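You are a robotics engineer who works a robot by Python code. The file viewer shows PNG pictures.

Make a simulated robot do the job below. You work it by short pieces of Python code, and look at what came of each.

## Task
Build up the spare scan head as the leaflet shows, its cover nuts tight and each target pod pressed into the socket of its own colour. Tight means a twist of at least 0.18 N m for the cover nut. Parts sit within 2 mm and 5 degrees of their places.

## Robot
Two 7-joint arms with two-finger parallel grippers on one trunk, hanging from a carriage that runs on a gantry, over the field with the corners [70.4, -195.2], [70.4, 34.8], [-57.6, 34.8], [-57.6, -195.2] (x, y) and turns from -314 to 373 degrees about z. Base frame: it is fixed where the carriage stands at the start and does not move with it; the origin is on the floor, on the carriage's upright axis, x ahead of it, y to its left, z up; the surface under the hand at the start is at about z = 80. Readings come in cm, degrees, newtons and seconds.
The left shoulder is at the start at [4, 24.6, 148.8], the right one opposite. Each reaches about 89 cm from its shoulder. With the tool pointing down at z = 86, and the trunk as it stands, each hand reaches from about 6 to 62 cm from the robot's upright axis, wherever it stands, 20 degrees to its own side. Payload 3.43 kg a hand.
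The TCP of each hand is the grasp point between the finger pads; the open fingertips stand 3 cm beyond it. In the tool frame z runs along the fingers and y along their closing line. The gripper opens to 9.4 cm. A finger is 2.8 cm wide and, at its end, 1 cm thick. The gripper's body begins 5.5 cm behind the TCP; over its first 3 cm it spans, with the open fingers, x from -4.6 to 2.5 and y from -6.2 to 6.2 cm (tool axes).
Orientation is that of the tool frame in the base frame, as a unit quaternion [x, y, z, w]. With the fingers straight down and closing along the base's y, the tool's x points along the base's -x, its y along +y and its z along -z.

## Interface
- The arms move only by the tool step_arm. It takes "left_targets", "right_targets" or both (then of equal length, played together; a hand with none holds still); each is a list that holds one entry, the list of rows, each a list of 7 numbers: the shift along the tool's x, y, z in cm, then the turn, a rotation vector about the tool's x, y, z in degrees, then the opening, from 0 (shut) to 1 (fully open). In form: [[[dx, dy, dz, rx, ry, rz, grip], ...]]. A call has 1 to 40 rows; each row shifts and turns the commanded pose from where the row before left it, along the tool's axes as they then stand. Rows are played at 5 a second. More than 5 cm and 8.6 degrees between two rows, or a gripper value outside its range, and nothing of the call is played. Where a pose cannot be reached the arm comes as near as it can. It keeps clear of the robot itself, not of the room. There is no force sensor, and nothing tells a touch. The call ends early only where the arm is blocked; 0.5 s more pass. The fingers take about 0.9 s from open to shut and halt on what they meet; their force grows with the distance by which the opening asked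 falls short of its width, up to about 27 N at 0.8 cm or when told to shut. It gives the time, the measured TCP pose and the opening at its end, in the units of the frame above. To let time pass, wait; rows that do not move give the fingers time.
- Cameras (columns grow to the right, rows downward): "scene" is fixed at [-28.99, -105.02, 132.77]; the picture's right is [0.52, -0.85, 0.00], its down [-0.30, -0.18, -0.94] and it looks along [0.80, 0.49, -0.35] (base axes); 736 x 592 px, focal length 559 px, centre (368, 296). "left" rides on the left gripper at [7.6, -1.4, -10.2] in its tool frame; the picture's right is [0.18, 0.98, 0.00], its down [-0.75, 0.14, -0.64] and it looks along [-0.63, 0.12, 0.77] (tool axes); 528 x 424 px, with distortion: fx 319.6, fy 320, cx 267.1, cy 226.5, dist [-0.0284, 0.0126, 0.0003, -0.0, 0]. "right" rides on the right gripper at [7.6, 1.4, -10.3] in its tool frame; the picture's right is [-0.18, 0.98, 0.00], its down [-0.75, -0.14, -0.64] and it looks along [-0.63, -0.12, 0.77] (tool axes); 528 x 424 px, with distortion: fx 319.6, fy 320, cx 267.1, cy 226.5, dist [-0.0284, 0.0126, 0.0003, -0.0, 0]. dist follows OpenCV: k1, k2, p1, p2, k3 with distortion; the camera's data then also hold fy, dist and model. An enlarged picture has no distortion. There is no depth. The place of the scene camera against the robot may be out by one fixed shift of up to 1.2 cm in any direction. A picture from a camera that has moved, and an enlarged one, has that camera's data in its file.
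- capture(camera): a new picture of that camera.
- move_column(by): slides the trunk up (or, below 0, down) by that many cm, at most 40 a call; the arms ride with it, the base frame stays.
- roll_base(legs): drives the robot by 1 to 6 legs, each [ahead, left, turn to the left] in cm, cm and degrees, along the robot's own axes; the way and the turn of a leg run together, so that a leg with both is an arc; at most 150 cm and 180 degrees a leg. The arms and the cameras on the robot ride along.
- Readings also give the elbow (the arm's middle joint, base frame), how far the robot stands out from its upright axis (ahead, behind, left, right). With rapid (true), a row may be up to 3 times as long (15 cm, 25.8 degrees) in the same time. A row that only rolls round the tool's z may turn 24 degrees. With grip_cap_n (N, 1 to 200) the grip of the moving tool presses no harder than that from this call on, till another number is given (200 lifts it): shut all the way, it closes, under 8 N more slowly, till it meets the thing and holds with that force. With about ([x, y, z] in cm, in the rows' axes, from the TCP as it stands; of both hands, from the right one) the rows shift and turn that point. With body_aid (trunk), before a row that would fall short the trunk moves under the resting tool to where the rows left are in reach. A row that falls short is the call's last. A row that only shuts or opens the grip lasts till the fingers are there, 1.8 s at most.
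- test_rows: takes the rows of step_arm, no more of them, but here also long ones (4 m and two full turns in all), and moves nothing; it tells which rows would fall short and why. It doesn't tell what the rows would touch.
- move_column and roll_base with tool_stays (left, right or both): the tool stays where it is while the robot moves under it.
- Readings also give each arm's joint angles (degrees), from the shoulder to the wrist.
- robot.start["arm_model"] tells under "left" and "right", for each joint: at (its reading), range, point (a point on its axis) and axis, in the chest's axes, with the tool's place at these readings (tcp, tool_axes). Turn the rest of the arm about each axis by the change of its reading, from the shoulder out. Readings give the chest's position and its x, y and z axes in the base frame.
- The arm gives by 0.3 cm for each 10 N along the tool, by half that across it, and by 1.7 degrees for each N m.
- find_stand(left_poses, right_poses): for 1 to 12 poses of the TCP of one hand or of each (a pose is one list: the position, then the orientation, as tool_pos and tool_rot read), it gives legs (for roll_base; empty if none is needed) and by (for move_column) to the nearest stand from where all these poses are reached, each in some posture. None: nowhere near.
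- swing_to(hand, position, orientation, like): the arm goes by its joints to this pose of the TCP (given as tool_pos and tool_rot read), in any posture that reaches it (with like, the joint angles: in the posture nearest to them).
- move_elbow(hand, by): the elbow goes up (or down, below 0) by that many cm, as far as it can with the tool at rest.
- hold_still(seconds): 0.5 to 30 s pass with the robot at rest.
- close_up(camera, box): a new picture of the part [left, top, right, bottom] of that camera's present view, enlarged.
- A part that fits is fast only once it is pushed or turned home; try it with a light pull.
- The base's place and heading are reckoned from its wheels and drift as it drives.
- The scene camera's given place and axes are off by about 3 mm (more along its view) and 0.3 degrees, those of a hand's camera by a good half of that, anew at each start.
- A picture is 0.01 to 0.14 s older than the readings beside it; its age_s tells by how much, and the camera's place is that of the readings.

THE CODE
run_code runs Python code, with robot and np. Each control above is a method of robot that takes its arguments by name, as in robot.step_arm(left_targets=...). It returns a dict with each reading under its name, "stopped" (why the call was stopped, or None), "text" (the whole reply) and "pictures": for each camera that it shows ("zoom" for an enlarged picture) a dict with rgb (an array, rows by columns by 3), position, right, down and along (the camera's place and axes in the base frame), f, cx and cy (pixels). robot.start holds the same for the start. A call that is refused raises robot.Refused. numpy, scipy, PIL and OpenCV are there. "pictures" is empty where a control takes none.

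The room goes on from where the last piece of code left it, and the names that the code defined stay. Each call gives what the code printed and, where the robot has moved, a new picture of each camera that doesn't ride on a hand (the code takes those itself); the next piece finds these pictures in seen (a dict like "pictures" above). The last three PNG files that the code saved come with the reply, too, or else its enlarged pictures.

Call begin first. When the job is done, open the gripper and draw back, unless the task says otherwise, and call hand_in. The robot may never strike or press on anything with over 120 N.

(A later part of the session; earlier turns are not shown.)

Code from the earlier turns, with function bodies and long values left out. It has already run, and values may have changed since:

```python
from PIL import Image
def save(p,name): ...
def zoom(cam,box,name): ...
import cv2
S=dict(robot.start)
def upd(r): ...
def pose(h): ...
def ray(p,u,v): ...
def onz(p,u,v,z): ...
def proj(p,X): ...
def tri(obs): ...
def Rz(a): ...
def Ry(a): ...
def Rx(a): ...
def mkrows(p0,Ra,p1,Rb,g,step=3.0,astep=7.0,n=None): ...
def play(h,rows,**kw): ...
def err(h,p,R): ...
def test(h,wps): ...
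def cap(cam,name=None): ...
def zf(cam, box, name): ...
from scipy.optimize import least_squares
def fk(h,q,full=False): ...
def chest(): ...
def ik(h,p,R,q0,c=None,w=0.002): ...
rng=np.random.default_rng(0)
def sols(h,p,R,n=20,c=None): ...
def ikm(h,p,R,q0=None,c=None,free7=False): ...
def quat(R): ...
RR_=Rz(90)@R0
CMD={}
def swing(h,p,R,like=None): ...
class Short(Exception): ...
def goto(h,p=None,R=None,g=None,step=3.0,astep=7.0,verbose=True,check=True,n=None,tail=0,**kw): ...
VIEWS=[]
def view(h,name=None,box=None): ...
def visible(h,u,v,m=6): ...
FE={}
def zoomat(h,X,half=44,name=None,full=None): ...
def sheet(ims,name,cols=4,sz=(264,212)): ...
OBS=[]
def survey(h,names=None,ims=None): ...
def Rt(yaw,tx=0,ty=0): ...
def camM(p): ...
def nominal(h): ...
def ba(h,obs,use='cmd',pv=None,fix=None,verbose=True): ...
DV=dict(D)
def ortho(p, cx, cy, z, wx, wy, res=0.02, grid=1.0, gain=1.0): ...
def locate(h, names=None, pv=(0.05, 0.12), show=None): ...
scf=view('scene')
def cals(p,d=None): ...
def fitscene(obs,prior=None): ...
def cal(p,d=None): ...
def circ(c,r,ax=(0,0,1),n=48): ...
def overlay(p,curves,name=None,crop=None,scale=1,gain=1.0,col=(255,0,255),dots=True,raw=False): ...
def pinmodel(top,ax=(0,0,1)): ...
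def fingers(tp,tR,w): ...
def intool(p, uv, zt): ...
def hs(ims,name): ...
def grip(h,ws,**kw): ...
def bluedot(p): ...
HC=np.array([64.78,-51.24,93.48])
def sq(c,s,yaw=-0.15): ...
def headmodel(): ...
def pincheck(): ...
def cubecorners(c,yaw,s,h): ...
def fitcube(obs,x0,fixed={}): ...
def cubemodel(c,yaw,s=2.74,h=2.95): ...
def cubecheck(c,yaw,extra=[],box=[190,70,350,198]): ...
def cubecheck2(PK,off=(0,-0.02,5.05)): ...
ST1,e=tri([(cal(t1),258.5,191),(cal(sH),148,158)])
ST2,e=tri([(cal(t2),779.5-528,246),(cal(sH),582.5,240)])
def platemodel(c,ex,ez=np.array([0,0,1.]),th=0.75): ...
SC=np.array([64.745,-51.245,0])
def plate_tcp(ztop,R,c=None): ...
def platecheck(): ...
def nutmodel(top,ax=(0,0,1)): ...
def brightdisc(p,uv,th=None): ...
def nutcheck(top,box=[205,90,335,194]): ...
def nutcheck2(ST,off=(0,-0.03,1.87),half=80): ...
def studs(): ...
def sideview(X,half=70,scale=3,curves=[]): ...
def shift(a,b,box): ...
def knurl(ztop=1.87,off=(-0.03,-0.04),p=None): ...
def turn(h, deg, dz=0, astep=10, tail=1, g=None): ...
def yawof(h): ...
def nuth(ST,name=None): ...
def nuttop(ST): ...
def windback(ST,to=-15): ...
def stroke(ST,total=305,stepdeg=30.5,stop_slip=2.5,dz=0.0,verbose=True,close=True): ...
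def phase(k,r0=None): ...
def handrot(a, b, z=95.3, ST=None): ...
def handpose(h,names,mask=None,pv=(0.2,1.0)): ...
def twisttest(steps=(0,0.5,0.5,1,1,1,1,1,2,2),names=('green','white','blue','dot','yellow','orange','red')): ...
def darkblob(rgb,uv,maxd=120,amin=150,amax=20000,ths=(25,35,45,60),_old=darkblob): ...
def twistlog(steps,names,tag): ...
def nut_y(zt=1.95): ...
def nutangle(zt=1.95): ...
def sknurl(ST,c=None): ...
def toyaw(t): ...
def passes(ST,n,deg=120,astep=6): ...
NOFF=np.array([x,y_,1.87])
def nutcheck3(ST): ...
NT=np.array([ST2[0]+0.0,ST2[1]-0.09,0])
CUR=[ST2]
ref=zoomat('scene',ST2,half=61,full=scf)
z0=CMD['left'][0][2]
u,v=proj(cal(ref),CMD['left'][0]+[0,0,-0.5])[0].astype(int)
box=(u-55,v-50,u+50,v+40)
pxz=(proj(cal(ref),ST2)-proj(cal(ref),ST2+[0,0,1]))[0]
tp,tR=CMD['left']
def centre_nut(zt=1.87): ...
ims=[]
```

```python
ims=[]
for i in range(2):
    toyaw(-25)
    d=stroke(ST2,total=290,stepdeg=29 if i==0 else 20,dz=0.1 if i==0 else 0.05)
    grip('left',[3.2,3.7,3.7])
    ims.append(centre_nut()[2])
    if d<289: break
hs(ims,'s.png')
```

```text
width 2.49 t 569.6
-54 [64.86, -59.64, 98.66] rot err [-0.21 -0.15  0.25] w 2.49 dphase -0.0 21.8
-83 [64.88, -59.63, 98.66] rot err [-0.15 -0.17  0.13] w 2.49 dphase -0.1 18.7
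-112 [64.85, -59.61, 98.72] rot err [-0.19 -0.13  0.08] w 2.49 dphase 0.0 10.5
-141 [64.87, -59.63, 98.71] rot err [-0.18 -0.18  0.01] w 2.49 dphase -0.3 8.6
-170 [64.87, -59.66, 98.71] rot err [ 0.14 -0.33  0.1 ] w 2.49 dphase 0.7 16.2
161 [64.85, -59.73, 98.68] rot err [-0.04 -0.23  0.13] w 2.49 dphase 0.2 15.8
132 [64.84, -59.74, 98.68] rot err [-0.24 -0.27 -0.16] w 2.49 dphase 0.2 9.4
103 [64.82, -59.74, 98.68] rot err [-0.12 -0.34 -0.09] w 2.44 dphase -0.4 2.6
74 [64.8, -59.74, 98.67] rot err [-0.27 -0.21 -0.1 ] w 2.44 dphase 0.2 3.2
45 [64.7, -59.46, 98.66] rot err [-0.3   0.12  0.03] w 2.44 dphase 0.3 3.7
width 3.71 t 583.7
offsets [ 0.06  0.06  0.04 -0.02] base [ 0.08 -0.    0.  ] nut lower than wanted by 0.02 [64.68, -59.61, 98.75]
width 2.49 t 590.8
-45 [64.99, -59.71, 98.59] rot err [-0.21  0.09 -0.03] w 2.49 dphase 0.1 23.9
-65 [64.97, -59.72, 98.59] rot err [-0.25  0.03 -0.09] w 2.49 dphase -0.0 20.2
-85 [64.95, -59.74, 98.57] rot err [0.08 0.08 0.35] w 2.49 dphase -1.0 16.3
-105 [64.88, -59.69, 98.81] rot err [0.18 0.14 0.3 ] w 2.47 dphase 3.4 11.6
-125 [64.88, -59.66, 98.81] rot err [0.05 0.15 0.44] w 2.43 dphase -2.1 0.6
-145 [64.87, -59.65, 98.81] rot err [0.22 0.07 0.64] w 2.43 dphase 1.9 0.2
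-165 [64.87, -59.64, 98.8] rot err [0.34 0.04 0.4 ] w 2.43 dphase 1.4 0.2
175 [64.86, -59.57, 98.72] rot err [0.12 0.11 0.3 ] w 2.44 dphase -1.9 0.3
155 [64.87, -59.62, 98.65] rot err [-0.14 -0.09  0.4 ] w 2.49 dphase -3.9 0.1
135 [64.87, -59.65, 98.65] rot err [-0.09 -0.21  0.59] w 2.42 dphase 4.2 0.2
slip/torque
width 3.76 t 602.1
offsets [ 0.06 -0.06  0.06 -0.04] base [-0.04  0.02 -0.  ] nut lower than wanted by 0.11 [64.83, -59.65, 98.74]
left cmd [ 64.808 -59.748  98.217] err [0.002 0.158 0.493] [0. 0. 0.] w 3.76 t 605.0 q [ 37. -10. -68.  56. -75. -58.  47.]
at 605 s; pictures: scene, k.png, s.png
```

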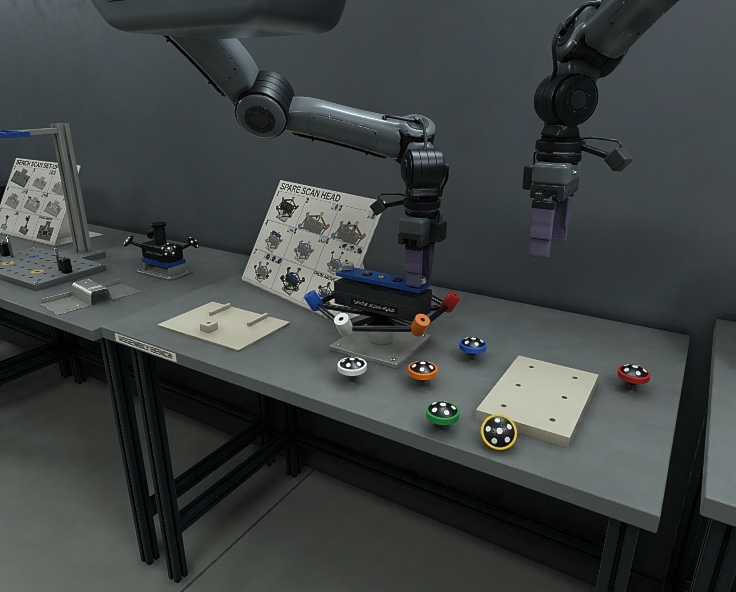

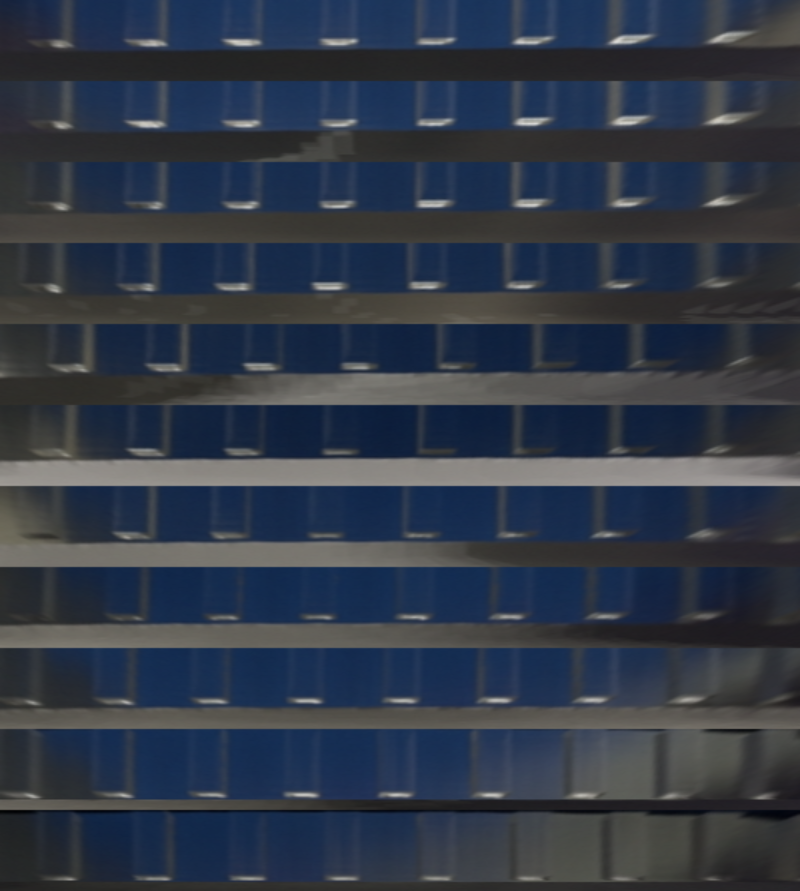

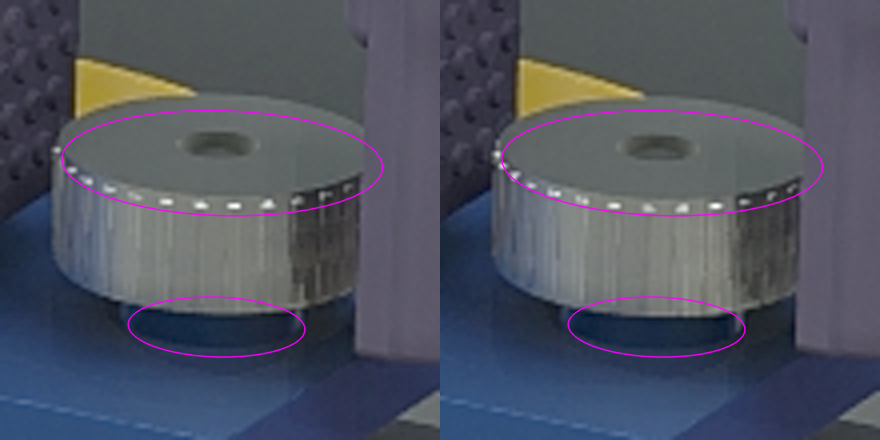

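```python
CMD['left']=(np.array([64.82,-59.64,98.72]),CMD['left'][1])
goto('left',[64.82,-59.64,98.62],verbose=False,tail=1)
def kphase(zt=1.9):
    f=view('left',None,[215,110,325,198]); q=cal(f); tp,tR=q['tool']
    g=cv2.GaussianBlur(f['rgb'].astype(np.float32),(0,0),1.2); E=np.sqrt((cv2.Sobel(g,cv2.CV_32F,1,0)**2+cv2.Sobel(g,cv2.CV_32F,0,1)**2).sum(2)); E=np.minimum(E,np.percentile(E,95))
    an=np.radians(np.arange(-60,61,3.)); a2=np.linspace(0,2*np.pi,40,endpoint=False)
    ring=np.vstack([np.c_[1.285*np.cos(an),1.285*np.sin(an)],np.c_[0.335*np.cos(a2),0.335*np.sin(a2)]]); best=(0,)
    for x in np.arange(-0.4,0.41,0.015):
        uv=proj(q,np.c_[ring+[x,-0.035],np.full(len(ring),zt)]@tR.T+tp).astype(np.float32)
        s=cv2.remap(E,uv[None,:,0],uv[None,:,1],cv2.INTER_LINEAR,borderValue=0).mean()
        if s>best[0]: best=(s,x)
    k,_=knurl(zt,off=(best[1],-0.035),p=f); return phase(k,42)[:2],best[1],k
def finepass(deg,st=4):
    grip('left',[3.1,2.6,2.0,1.2,0,0]); (p0,a),x,k=kphase(); ks=[k]; adv=0; log=[]
    for i in range(int(deg/st)):
        e=turn('left',st,astep=4,tail=0); (p,a),x,k=kphase(); ks.append(k)
        sl=-((p-p0+st/2+6)%12-6-st/2); p0=p; adv+=st-sl
        log.append((round(st-sl,1),S['left_gripper_width'],round(e[1][2],1),round(x,2),round(a)))
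    grip('left',[3.2,3.7,3.7])
    print('advance',round(adv,1)); print([tuple(float(v) for v in l) for l in log])
    Image.fromarray(cv2.resize(np.vstack([k[22:] for k in ks]),None,fx=2,fy=1)).save('k.png')
toyaw(-180); sA_=zoomat('scene',ST2,half=61,full=scf)
toyaw(-60); finepass(120)
sB_=zoomat('scene',ST2,half=61,full=scf)
u,v=proj(cal(sA_),ST2)[0].astype(int); print(shift(sA_['rgb'],sB_['rgb'],(u-16,v-14,u+14,v+4)))
```

```text
width 2.45 t 610.4
width 3.69 t 628.1
advance 10.7
[(0.4, 2.47, 0.1, -0.04, 21.0), (0.6, 2.43, 0.4, -0.05, 23.0), (1.0, 2.43, 0.8, -0.05, 21.0), (-0.0, 2.43, 0.8, -0.02, 21.0), (1.9, 2.41, 0.4, -0.01, 22.0), (1.4, 2.48, 0.7, -0.01, 22.0), (-0.4, 2.49, 0.6, 0.01, 25.0), (-0.5, 2.49, 0.3, 0.02, 16.0), (0.4, 2.48, 0.1, 0.02, 22.0), (-0.4, 2.45, 0.2, -0.05, 15.0), (0.6, 2.45, 0.2, -0.04, 14.0), (0.5, 2.45, 0.5, -0.04, 14.0), (0.7, 2.49, 0.6, -0.04, 14.0), (0.1, 2.49, 0.4, -0.04, 13.0), (1.4, 2.53, 0.7, -0.04, 12.0), (-0.6, 2.46, 0.3, -0.07, 13.0), (-0.6, 2.45, 0.1, -0.08, 12.0), (0.5, 2.44, 0.4, -0.08, 12.0), (-0.2, 2.44, 0.2, -0.11, 12.0), (0.0, 2.44, 0.5, -0.04, 11.0), (0.5, 2.47, 0.5, -0.07, 11.0), (2.0, 2.47, 0.9, -0.07, 11.0), (-0.5, 2.53, 0.6, -0.07, 13.0), (-0.7, 2.5, 0.3, -0.02, 11.0), (1.8, 2.49, 0.6, -0.02, 14.0), (-1.6, 2.44, 0.1, -0.01, 16.0), (-0.3, 2.43, 0.1, 0.02, 14.0), (1.6, 2.45, 0.5, -0.05, 20.0), (1.0, 2.47, 0.8, -0.1, 20.0), (0.3, 2.49, 0.6, -0.13, 20.0)]
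(array([ 0.028, -0.012]), 0.9913398027420044)
at 628 s; pictures: scene, k.png
```

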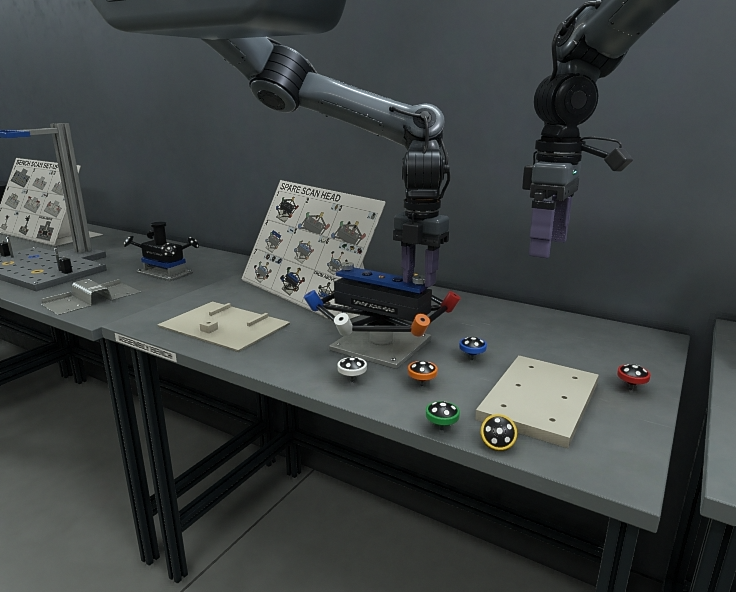

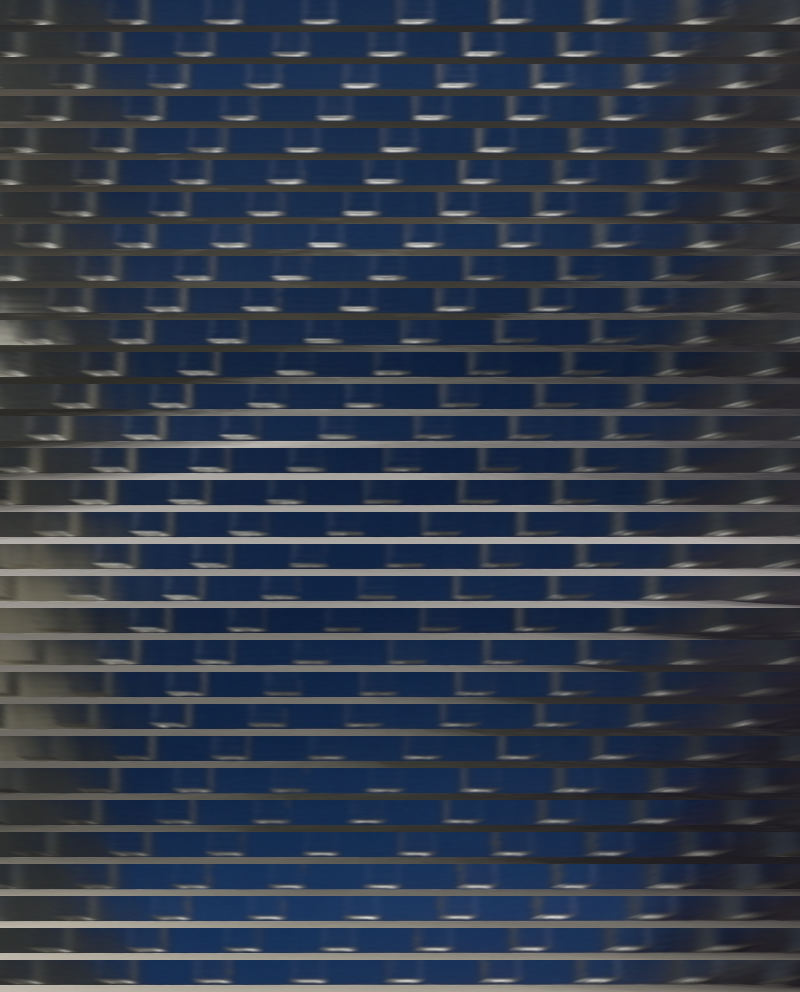

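```python
passes(ST2,2,deg=130,astep=10)
toyaw(-90)
goto('left',CMD['left'][0]+[0,0,7],g=1.0,step=2)
swing('left',[63,-40,110],Rt(-90),like=[80,20,-112,105,-66,-20,85])
s=zoomat('scene',HC+[0,0,3],half=61); overlay(s,platemodel(SC+[0,0,95.32],np.array([0,1.,0]))[:1],'z1.png',scale=2,dots=False,gain=1.4)
lv=view('left','l.png')
```

```text
[13.2 -0.2 11. ]
width 2.4 t 631.7
width 3.64 t 636.3
advance mod 12: 3.6 [10.   3.4 12. ] [64.88, -59.65, 98.53]
width 2.46 t 640.2
width 3.75 t 644.9
advance mod 12: 2.2 [11.   5.6 11. ] [64.82, -59.58, 98.5]
left cmd [ 64.82 -59.64 105.62] err [ 0.02  0.03 -0.08] [-0.08 -0.08  0.16] w 9.38 t 647.7 q [ 56.  -9. -88.  69. -84. -34.  76.]
swing left [62.99, -40.08, 109.94] [-0.01 -0.08 -0.06] [-0.162 -0.    -0.081] None [80.2, 20.7, -112.6, 113.0, -69.1, -18.4, 90.8]
at 650 s; pictures: scene, k.png, z1.png, l.png
```

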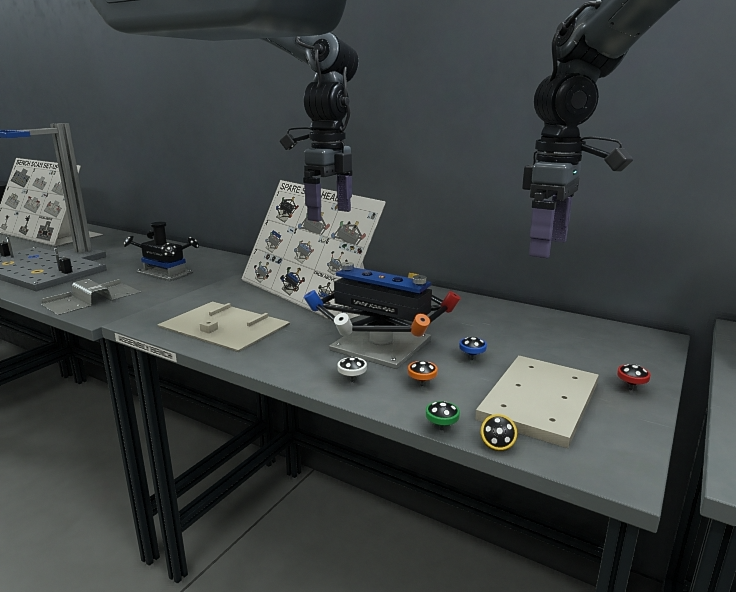

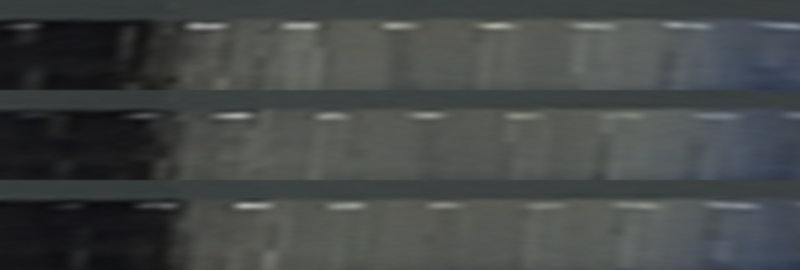

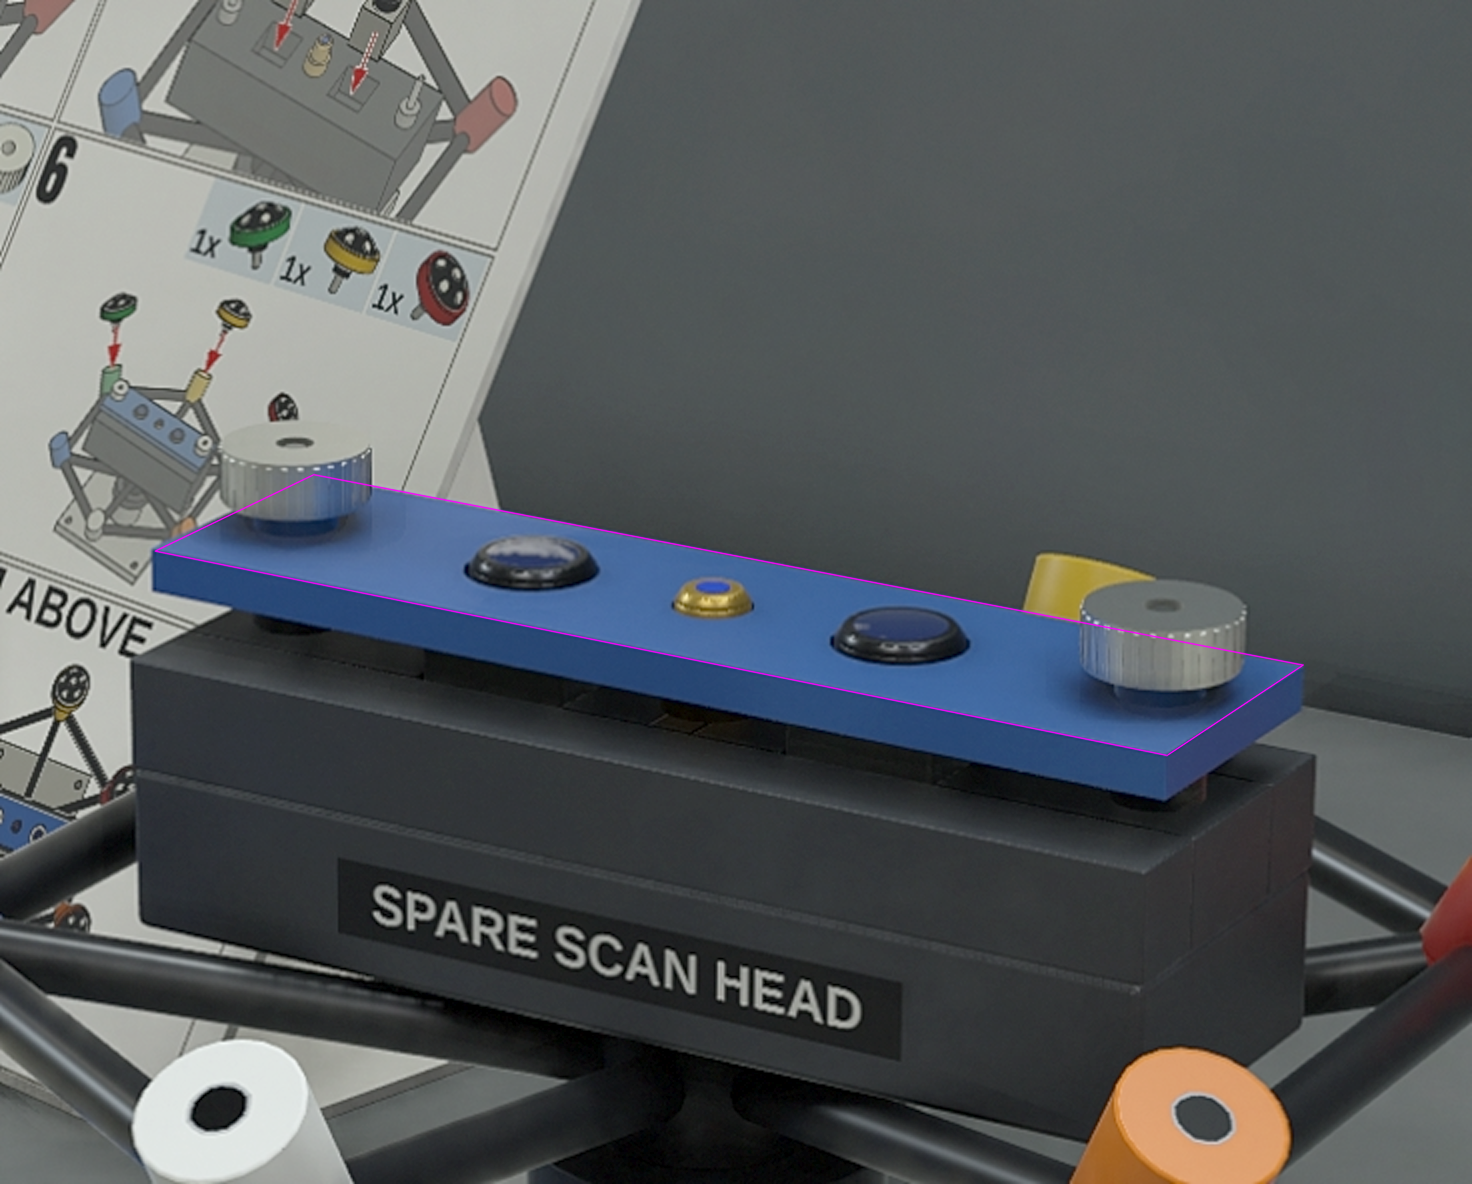

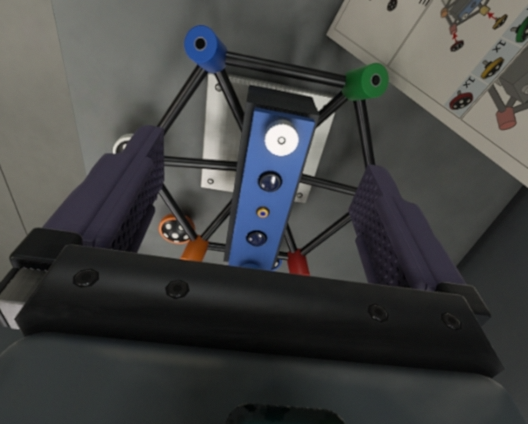

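```python
CUR=[ST1]
goto('left',[ST1[0]+0.05,ST1[1],101],g=3.7/9.4,step=2,tail=2)
goto('left',[ST1[0]+0.05,ST1[1],98.7],step=0.6,tail=2)
centre_nut()
toyaw(-100); finepass(80)
toyaw(-90)
goto('left',CMD['left'][0]+[0,0,8],g=1.0,step=2)
SANG=dict(yellow=0,green=60,blue=120,white=180,orange=240,red=300)
def sockax(n,tilt):
    a=np.radians(SANG[n]-0.2); t=np.radians(tilt); return np.array([np.sin(t)*np.cos(a),np.sin(t)*np.sin(a),np.cos(t)])
def sockmodel(n,tilt,r=1.3,L=3.2,c=None):
    ax=sockax(n,tilt); c=FE[n] if c is None else c; return [circ(c,r,ax),circ(c,0.42,ax,24),circ(c-L*ax,r,ax)]
ims=[]
for i in(0,1,2,28,30,26):
    o=OBS[i]; ims.append(overlay(o['p'],sockmodel(o['n'],30),None,gain=1.2))
sheet(ims,'s.png',cols=3,sz=(528,424))
```

```text
left cmd [ 64.781 -42.878 101.   ] err [ 0.079  0.018 -0.14 ] [-0.    0.16 -0.  ] w 3.71 t 651.2 q [  71.   13. -116.   94.  -60.  -20.   80.]
left cmd [ 64.781 -42.878  98.7  ] err [0.059 0.028 0.01 ] [-0.    0.16 -0.  ] w 3.71 t 652.5 q [  69.   12. -118.   90.  -58.  -21.   78.]
offsets [ 0.08  0.    0.08 -0.08] base [0.02 0.06 0.  ] nut lower than wanted by 0.06 [64.71, -42.94, 98.73]
width 2.47 t 658.6
width 3.64 t 671.5
advance 4.0
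[(2.4, 2.48, 0.9, -0.05, 6.0), (-1.3, 2.48, 0.3, -0.01, 5.0), (1.2, 2.48, 0.4, 0.01, 10.0), (-0.9, 2.47, 0.3, -0.01, 5.0), (-0.6, 2.44, 0.3, 0.02, 9.0), (0.5, 2.44, 0.3, 0.01, 6.0), (2.0, 2.47, 0.7, -0.02, 10.0), (-1.4, 2.48, 0.3, -0.05, 8.0), (0.2, 2.49, 0.4, -0.02, 6.0), (0.1, 2.49, 0.1, -0.02, 8.0), (0.3, 2.48, 0.1, -0.01, 9.0), (-0.1, 2.47, -0.1, -0.04, 10.0), (0.6, 2.45, 0.2, -0.07, 8.0), (-0.4, 2.44, 0.2, 0.01, 9.0), (0.7, 2.47, 0.5, 0.02, 9.0), (0.8, 2.47, 0.3, 0.04, 10.0), (1.6, 2.5, 0.6, 0.04, 14.0), (-1.4, 2.47, 0.1, 0.07, 21.0), (1.2, 2.47, 0.4, 0.11, 17.0), (-1.6, 2.44, -0.0, 0.05, 22.0)]
left cmd [ 64.801 -42.818 106.636] err [-0.221 -0.132 -0.056] [-0.08  0.08  0.16] w 9.39 t 674.4 q [  71.   17. -106.  102.  -72.  -22.   84.]
at 674 s; pictures: scene, k.png, s.png
```

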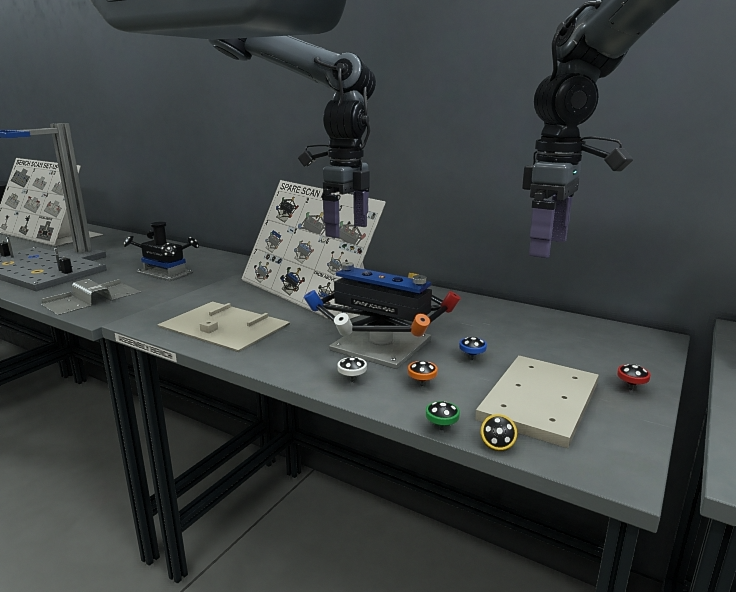

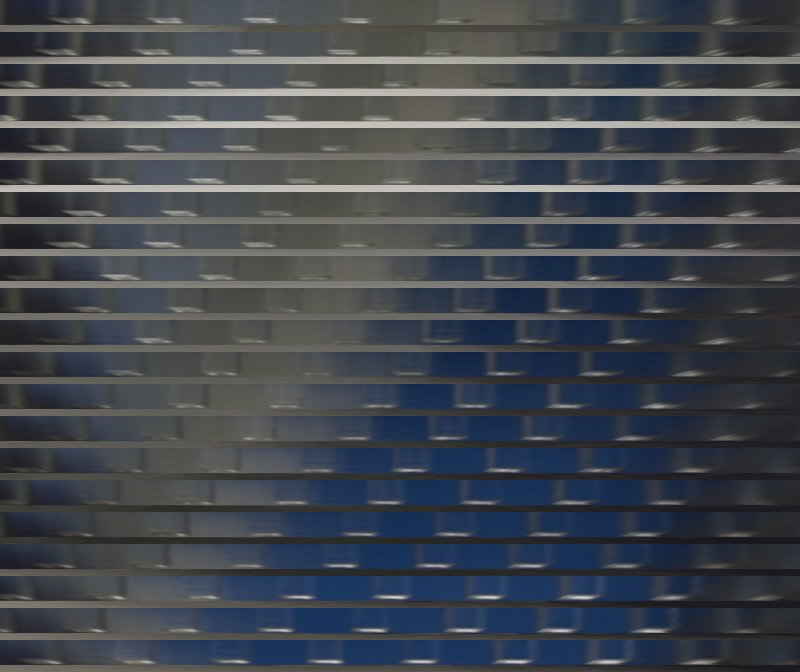

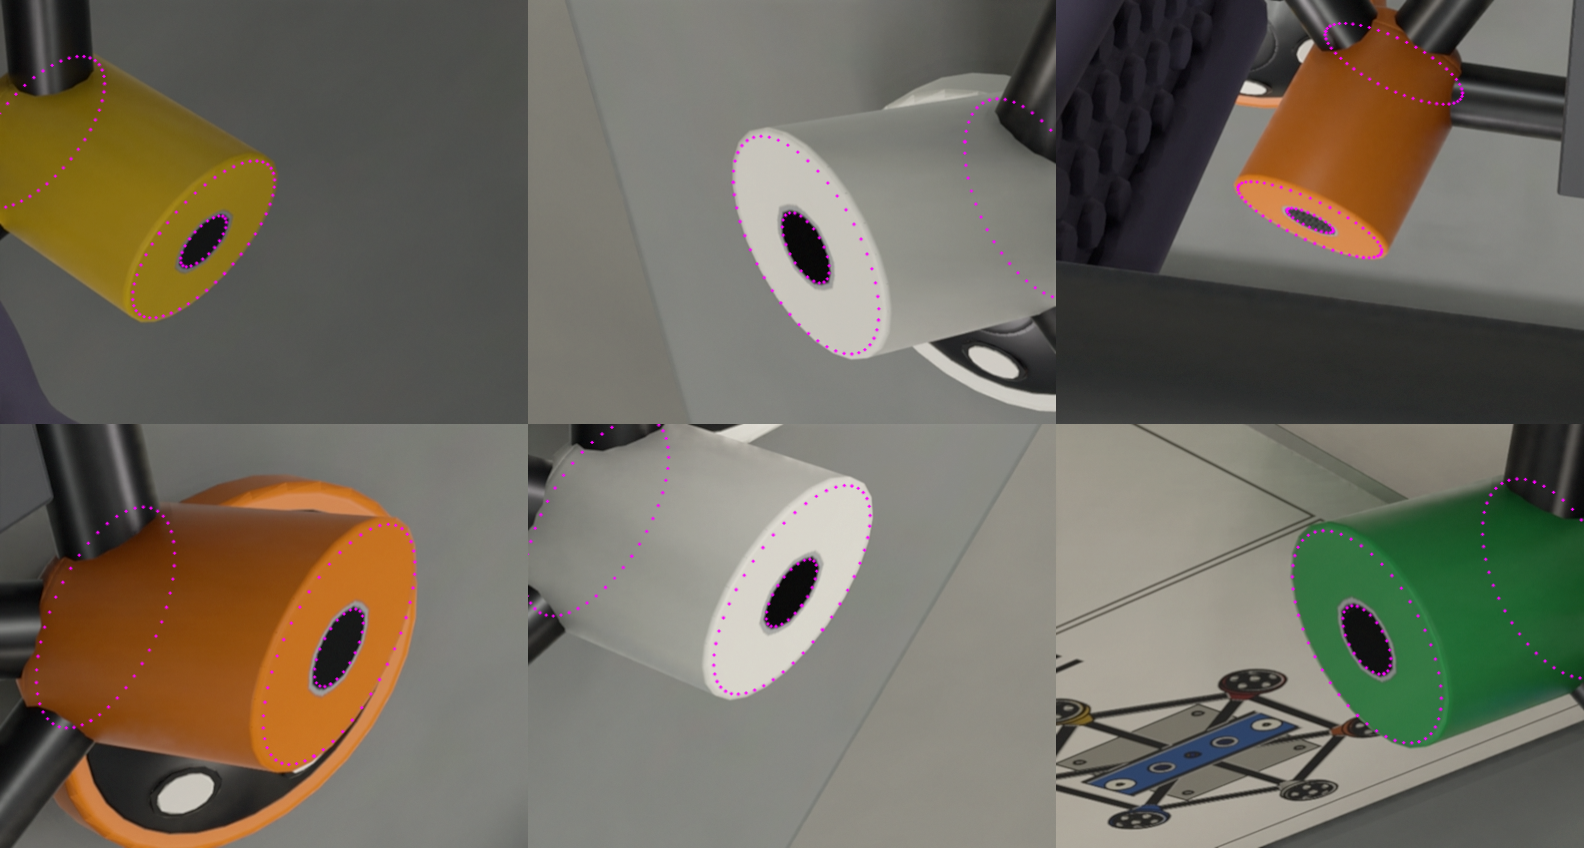

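```python
def holecontour(o):
    g=cv2.GaussianBlur(o['p']['rgb'].max(2).astype(np.float32),(0,0),0.8); u,v=o['uv']; inner=g[int(v),int(u)]
    nl,lab=cv2.connectedComponents((g<inner+35).astype(np.uint8)); m=(lab==lab[int(v),int(u)]).astype(np.uint8)
    if not 0.6<m.sum()/o['area']<1.4: return None
    return max(cv2.findContours(m,cv2.RETR_EXTERNAL,cv2.CHAIN_APPROX_NONE)[0],key=len)[:,0].astype(float)
for n in SANG:
    data=[]
    for o in OBS:
        if o['n']==n and o['p']['vid'] in DV and o['area']>900:
            c=holecontour(o)
            if c is not None: q=cal(o['p']); data.append((q['position'],np.array([ray(q,*uv)[1] for uv in c[::4]])))
    def f(x):
        a=np.radians(x[1]); t=np.radians(x[0]); ax=np.array([np.sin(t)*np.cos(a),np.sin(t)*np.sin(a),np.cos(t)]); res=[]
        for o_,D in data:
            P=o_+D*(((FE[n]-o_)@ax)/(D@ax))[:,None]; r=np.linalg.norm(P-P.mean(0),axis=1); res+=list((r-x[2])*abs(D[0]@ax))
        return np.array(res)
    s=least_squares(f,[30,SANG[n],0.42]); print(n,len(data),s.x,np.std(s.fun))
goto('left',[60,-30,116],Rt(-20,ty=-25),astep=8)
lf=view('left','l.png')
zl=view('scene','z1.png',[230,165,400,302])
```

```text
yellow 9 [31.288 -0.02   0.432] 0.005294368687706413
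green 6 [31.534 60.306  0.44 ] 0.006638715224678666
blue 4 [ 32.538 119.89    0.435] 0.006558984529511158
white 12 [ 31.698 179.947   0.425] 0.005977903396685712
orange 3 [ 32.039 240.084   0.433] 0.005468159223574038
red 1 [ 31.092 299.34    0.431] 0.003230315921221096
Traceback (most recent call last):
  File "code93", line 19, in <module>
    goto('left',[60,-30,116],Rt(-20,ty=-25),astep=8)
    ~~~~^^^^^^^^^^^^^^^^^^^^^^^^^^^^^^^^^^^^^^^^^^^^
  File "code18", line 21, in goto
    if 'every row is in reach' not in t: raise Short(t)
                                         ^^^^^^^^^^^^^^
Short: left hand would fall short: row 10 (row 10: joint 5, 7 at its end (1 is at the shoulder); short by 0.7 cm and 3.0 degrees; another posture of the arm reaches the last pose; with body_aid the robot looks for a place from which the rows are in reach)
at 674 s; pictures: scene
```

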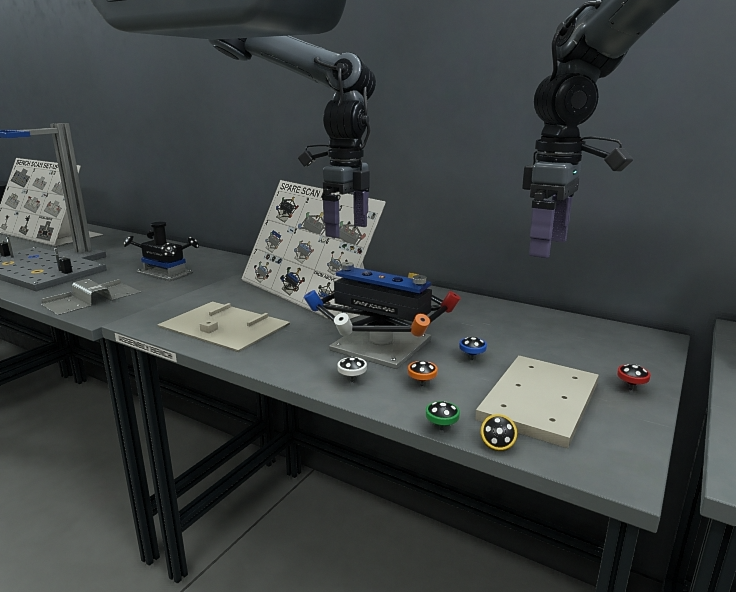

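```python
TILT=31.8
goto('left',[60,-25,116],Rt(-45,ty=-15),astep=8)
lf=view('left','l.png')
zl=view('scene','z1.png',[230,165,400,302])
hs([overlay(globals()['sz_'+n],sockmodel(n,TILT,r=1.37,L=3.4),None,crop=(FE[n]-[0,0,1.2],90),scale=2.5) for n in('blue','white','orange')],'s.png')
```

```text
left cmd [ 60. -25. 116.] err [-0.18 -0.05  0.03] [-0.08 -0.14  0.18] w 9.39 t 676.3 q [  79.   54. -110.  140.  -74.  -41.  128.]
at 676 s; pictures: scene, l.png, z1.png, s.png
```

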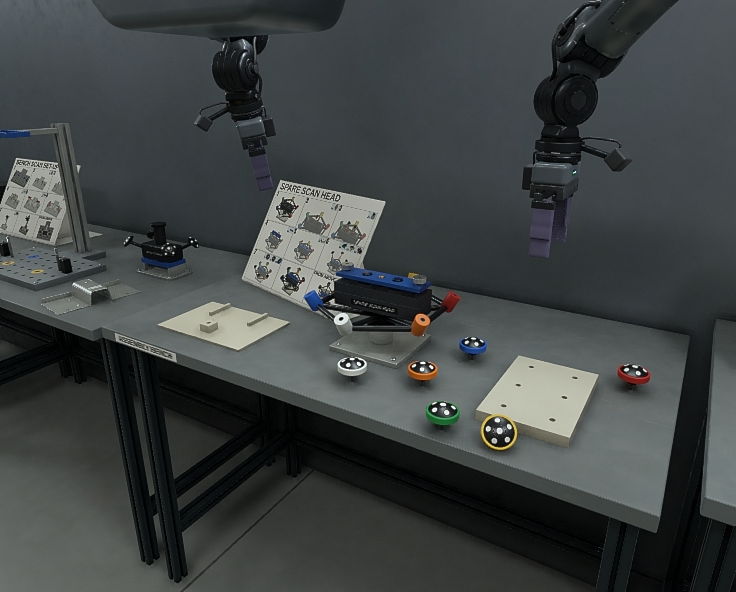

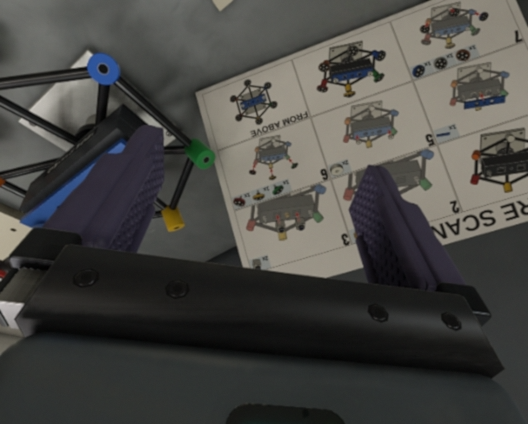

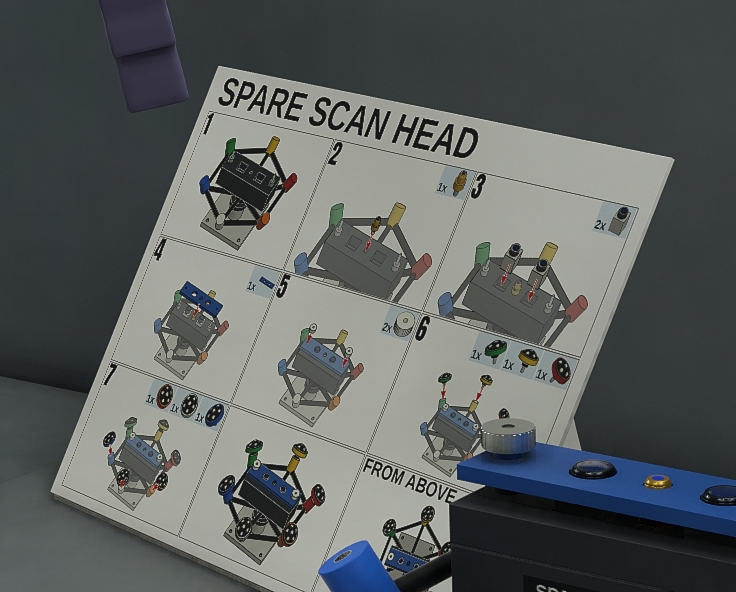

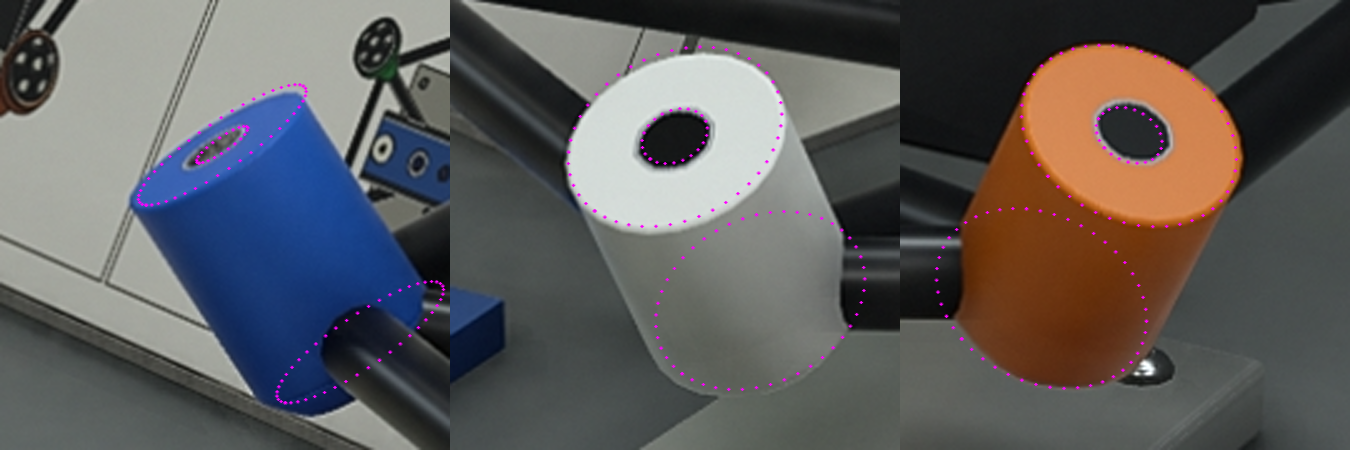

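```python
def edgeimg(rgb,s=1.0):
    g=cv2.GaussianBlur(rgb.astype(np.float32),(0,0),s); return np.sqrt((cv2.Sobel(g,cv2.CV_32F,1,0)**2+cv2.Sobel(g,cv2.CV_32F,0,1)**2).sum(2))
rows=[]
for o in OBS:
    if o['n']=='mid' or o['p']['vid'] not in DV: continue
    n=o['n']; q=cal(o['p']); E=edgeimg(q['rgb']); ax=sockax(n,30); v=FE[n]-q['position']; v/=np.linalg.norm(v)
    s_=np.cross(ax,v); sn=np.linalg.norm(s_); s_/=sn
    if sn<0.6: continue
    da=(sockax(n,31)-ax)@s_          # sideways change per degree of tilt
    sl=[]
    for sg in(-1,1):
        ds=np.linspace(0.3,2.2,20); offs=np.linspace(1.15,1.6,91); pk=[]
        for d in ds:
            uv=proj(q,FE[n]-d*ax+np.outer(offs,sg*s_)).astype(np.float32)
            if uv.min()<2 or uv[:,0].max()>525 or uv[:,1].max()>421: pk.append(np.nan); continue
            e=cv2.remap(E,uv[None,:,0],uv[None,:,1],cv2.INTER_CUBIC)[0]; pk.append(offs[np.argmax(e)])
        pk=np.array(pk); m=np.isfinite(pk)
        if m.sum()<15: break
        c=np.polyfit(ds[m],pk[m],1)
        if np.std(pk[m]-np.polyval(c,ds[m]))>0.008: break
        sl.append((sg*c[0],c[1]))
    if len(sl)==2: rows.append((n,da,-(sl[0][0]+sl[1][0])/2,(sl[0][1]+sl[1][1])/2))
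for r in rows: print(r[0],round(r[1],4),round(r[2],4),round(r[3],3),'tilt',round(30+r[2]/r[1],1))
A=np.array([r[1] for r in rows]); B=np.array([r[2] for r in rows]); print('tilt',30+A@B/(A@A))
pts=[((390,19),(207,464)) ,((303,116)*1,(365,453)),((319,113),(365,453))]
for a,b in [((409,87),(228,409)),((318,113),(364,453)),((331,176),(418,313)),((429,137),(279,271)),((217,150),(534,507))]:
    print(tri([(cal(lf),*a),(cal(zl),*b)]))
```

```text
yellow 0.0067 0.0011 1.39 tilt 30.2
red 0.0023 -0.0004 1.375 tilt 29.8
yellow 0.0035 0.0009 1.388 tilt 30.3
red 0.001 -0.0028 1.376 tilt 27.4
red -0.0009 -0.0006 1.375 tilt 30.7
yellow 0.0028 -0.001 1.388 tilt 29.6
yellow 0.0035 0.0005 1.386 tilt 30.1
orange -0.0025 0.0017 1.382 tilt 29.3
red 0.0007 -0.0008 1.371 tilt 28.9
yellow 0.0089 -0.0026 1.381 tilt 29.7
red 0.0021 -0.0007 1.376 tilt 29.7
yellow 0.0053 0.002 1.392 tilt 30.4
red -0.0004 0.0021 1.367 tilt 24.7
yellow 0.0068 -0.003 1.386 tilt 29.6
yellow 0.0044 -0.0014 1.389 tilt 29.7
yellow 0.0072 -0.0022 1.389 tilt 29.7
yellow 0.0082 -0.0035 1.385 tilt 29.6
tilt 29.783017596528122
(array([ 81.003, -12.119,  88.706]), [0.7, 0.7])
(array([ 78.067, -23.741,  88.261]), [0.122, 0.122])
(array([ 81.316, -25.66 ,  96.209]), [0.008, 0.008])
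(array([ 83.308, -13.806,  96.592]), [0.162, 0.162])
(array([ 74.171, -37.812,  88.585]), [0.335, 0.335])
at 676 s; pictures: none, as the robot has not moved
```

```python
TILT=30.0
P=np.array([[78.067,-23.741,88.261],[81.316,-25.66,96.209],[83.308,-13.806,96.592],onz(cal(lf),195,91,80.3),onz(cal(zl),51,492,80.4)])
c=P.mean(0); nrm=np.linalg.svd(P-c)[2][2]; nrm*=-np.sign(nrm[0]); print(P,nrm,(P-c)@nrm)
def onplane(q,u,v): o,d=ray(q,u,v); return o+d*((c-o)@nrm)/(d@nrm)
LEAF=np.array([onplane(cal(zl),219,67),onplane(cal(zl),670,158),P[3],P[4]]); LN=nrm; print(LEAF)
goto('left',[56,-18,112],Rt(-90),astep=8)
print(S['chest position'])
swing('right',[56,-80,108],RR_)
pr=view('right','r.png'); VIEWS.append(pr)
```

```text
[[ 78.067 -23.741  88.261]
 [ 81.316 -25.66   96.209]
 [ 83.308 -13.806  96.592]
 [ 69.08  -37.051  80.3  ]
 [ 80.095   3.352  80.4  ]] [-0.862  0.221  0.456] [-0.743 -0.344  0.739  0.424 -0.076]
[[ 92.409  -2.458 106.661]
 [ 82.339 -41.634 106.656]
 [ 69.08  -37.051  80.3  ]
 [ 80.095   3.352  80.4  ]]
left cmd [ 56. -18. 112.] err [ 0.03 -0.07  0.02] [-0.08  0.08  0.16] w 9.39 t 678.1 q [  76.   68. -113.  134.  -66.  -27.   61.]
[30.05, -47.49, 154.18]
swing right [55.97, -79.95, 108.01] [-0.03  0.05  0.01] [-0.243  0.081  0.   ] None [68.8, 71.4, -111.3, 126.6, -58.6, -29.2, 48.2]
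at 679 s; pictures: scene, r.png
```

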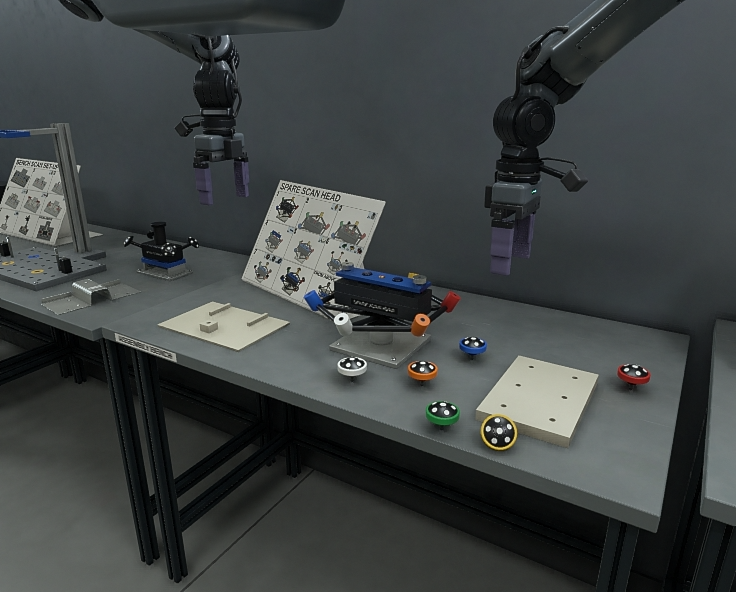

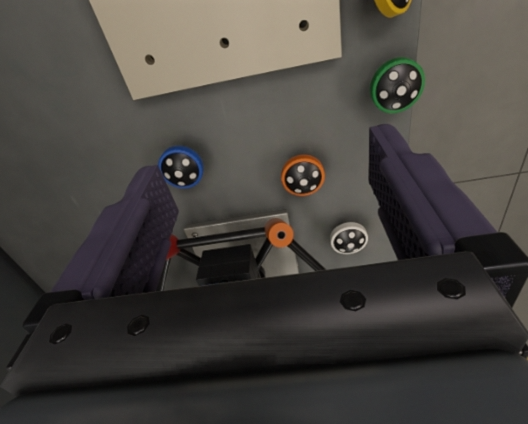

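```python
print(tri([(cal(VIEWS[0]),293.5,188),(cal(lf),195,91),(cal(lv),327,32)]))
# homography-free check: triangulate SIFT matches between two left views
sift=cv2.SIFT_create(contrastThreshold=0.02)
def feats(p):
    g=cv2.resize(cv2.cvtColor(p['rgb'],cv2.COLOR_RGB2GRAY),None,fx=2,fy=2,interpolation=cv2.INTER_CUBIC); k,d=sift.detectAndCompute(g,None); return np.array([x.pt for x in k])/2-0.25,d
PTS=[]
for A_,B_ in[(VIEWS[0],lf),(lf,lv),(lf,zl)]:
    ka,da=feats(A_); kb,db=feats(B_)
    for m,n in cv2.BFMatcher().knnMatch(da,db,k=2):
        if m.distance<0.8*n.distance:
            try: X,e=tri([(cal(A_),*ka[m.queryIdx]),(cal(B_),*kb[m.trainIdx])])
            except Exception: continue
            if max(e)<0.12 and 70<X[0]<100 and X[1]>-42 and 80<X[2]<112: PTS.append(X)
PTS=np.array(PTS); print(len(PTS))
best=[]
for i in range(2000):
    a,b,c_=PTS[rng.choice(len(PTS),3,replace=False)]; n=np.cross(b-a,c_-a)
    if np.linalg.norm(n)<5: continue
    n/=np.linalg.norm(n); m=np.abs((PTS-a)@n)<0.2
    if m.sum()>np.sum(best): best=m
P=PTS[best]; c=P.mean(0); nrm=np.linalg.svd(P-c)[2][2]; nrm*=-np.sign(nrm[0]); print(len(P),nrm,P.min(0),P.max(0))
LEAF=np.array([onplane(cal(zl),219,67),onplane(cal(zl),670,158),onplane(cal(lf),195,91),onplane(cal(zl),51,492)]); LN=nrm; print(LEAF)
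print('green socket to plane',(FE['green']-c)@nrm)
```

```text
(array([ 69.09 , -36.875,  80.691]), [0.148, 0.164, 0.082])
182
140 [-0.825  0.239  0.512] [ 71.637 -38.552  81.518] [ 82.914 -14.26  102.224]
[[ 95.243  -0.049 106.052]
 [ 83.573 -40.927 106.366]
 [ 68.884 -36.871  80.781]
 [ 80.32    3.577  80.292]]
green socket to plane 2.3974393494505875
at 679 s; pictures: none, as the robot has not moved
```

```python
LC=c.copy()
goto('left',[50,-10,112],Rt(-90))
FE.pop('mid',None); FEdot=FE.pop('dot')
n0=len(OBS)
plan=[([65,-54,108],Rt(90)),([65,-49,114],Rt(90)),([63,-60,108],Rt(90)),([66,-52,110],Rt(45)),([63,-52,110],Rt(135)),([61,-52,110],Rt(180)),([63,-54,112],Rt(225)),([65,-55,112],Rt(270)),([63,-52,118],Rt(180)),([64,-55,112],Rt(90,tx=22)),([62,-54,112],Rt(90,ty=-18)),([66,-54,112],Rt(90,ty=15)),([65,-56,110],Rt(90,tx=-12))]
ims=[]
for p,R in plan:
    try:
        goto('right',p,R,astep=8,tail=1); survey('right',ims=ims)
    except Short as ex: print('skip',p,ex)
sheet(ims,'s.png',cols=8,sz=(160,128))
```

```text
left cmd [ 50. -10. 112.] err [-0.15  0.02  0.07] [-0.08 -0.08  0.16] w 9.39 t 680.3 q [  73.   91. -114.  137.  -58.  -29.   38.]
right cmd [ 65. -54. 108.] err [-0.07  0.09  0.  ] [-0.24  0.08  0.  ] w 9.39 t 683.0 q [  73.   20. -107.  105.  -72.  -21.   84.]
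21 ['yellow', 'green', 'blue', 'white']
right cmd [ 65. -49. 114.] err [0.02 0.01 0.06] [-0.24  0.08  0.  ] w 9.39 t 684.0 q [  86.   10. -111.  107.  -70.  -10.   95.]
22 ['yellow', 'green', 'blue']
right cmd [ 63. -60. 108.] err [-0.04  0.05 -0.01] [-0.24  0.08  0.  ] w 9.39 t 685.7 q [  82.   27. -119.  114.  -63.  -20.   84.]
23 ['orange', 'red']
right cmd [ 66. -52. 110.] err [-0.04  0.01  0.06] [ 0.02  0.26 -0.33] w 9.39 t 687.3 q [  79.   16. -109.  104.  -71.  -16.  132.]
24 ['yellow', 'green', 'blue', 'red']
right cmd [ 63. -52. 110.] err [ 0.09  0.   -0.07] [ 0.11 -0.04  0.23] w 9.39 t 690.1 q [  87.   12. -120.  111.  -62.  -13.   51.]
25 ['green', 'blue']
right cmd [ 61. -52. 110.] err [-0.05 -0.1  -0.04] [0.   0.11 0.11] w 9.39 t 691.7 q [  91.    9. -126.  115.  -57.  -13.   11.]
26 ['blue', 'white', 'orange']
right cmd [ 63. -54. 112.] err [ 0.07 -0.07  0.  ] [ 0.04 -0.11  0.28] w 9.39 t 693.3 q [  97.   12. -128.  117.  -54.   -9.  -36.]
27 ['blue', 'white', 'orange', 'red']
right cmd [ 65. -55. 112.] err [ 0.14 -0.03 -0.16] [0.   0.   0.16] w 9.39 t 695.0 q [  97.   14. -128.  114.  -54.   -8.  -85.]
28 ['white', 'orange', 'red']
right cmd [ 63. -52. 118.] err [ 0.08 -0.05  0.02] [ 0.23 -0.    0.  ] w 9.39 t 697.9 q [  94.   16. -112.  119.  -70.   -7.   11.]
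29 ['blue', 'white', 'orange']
right cmd [ 64. -55. 112.] err [-0.09  0.01  0.  ] [ 0.1  -0.05 -0.17] w 9.39 t 700.7 q [  74.   41. -105.  120.  -51.  -16.   69.]
30 ['yellow', 'blue']
right cmd [ 62. -54. 112.] err [ 0.09 -0.08 -0.11] [ 0.01  0.1  -0.08] w 9.39 t 702.1 q [  82.   14. -116.  123.  -77.  -38.  110.]
31 ['yellow', 'green', 'white']
right cmd [ 66. -54. 112.] err [ 0.   -0.03  0.02] [ 0.16  0.11 -0.02] w 9.39 t 703.7 q [  85.   18. -111.  100.  -70.    6.   81.]
32 ['yellow', 'blue', 'white']
right cmd [ 65. -56. 110.] err [ 0.06 -0.14 -0.03] [ 0.22  0.08 -0.01] w 9.39 t 704.8 q [  87.   10. -121.  105.  -72.  -10.   96.]
33 ['white', 'red']
at 705 s; pictures: scene, s.png
```

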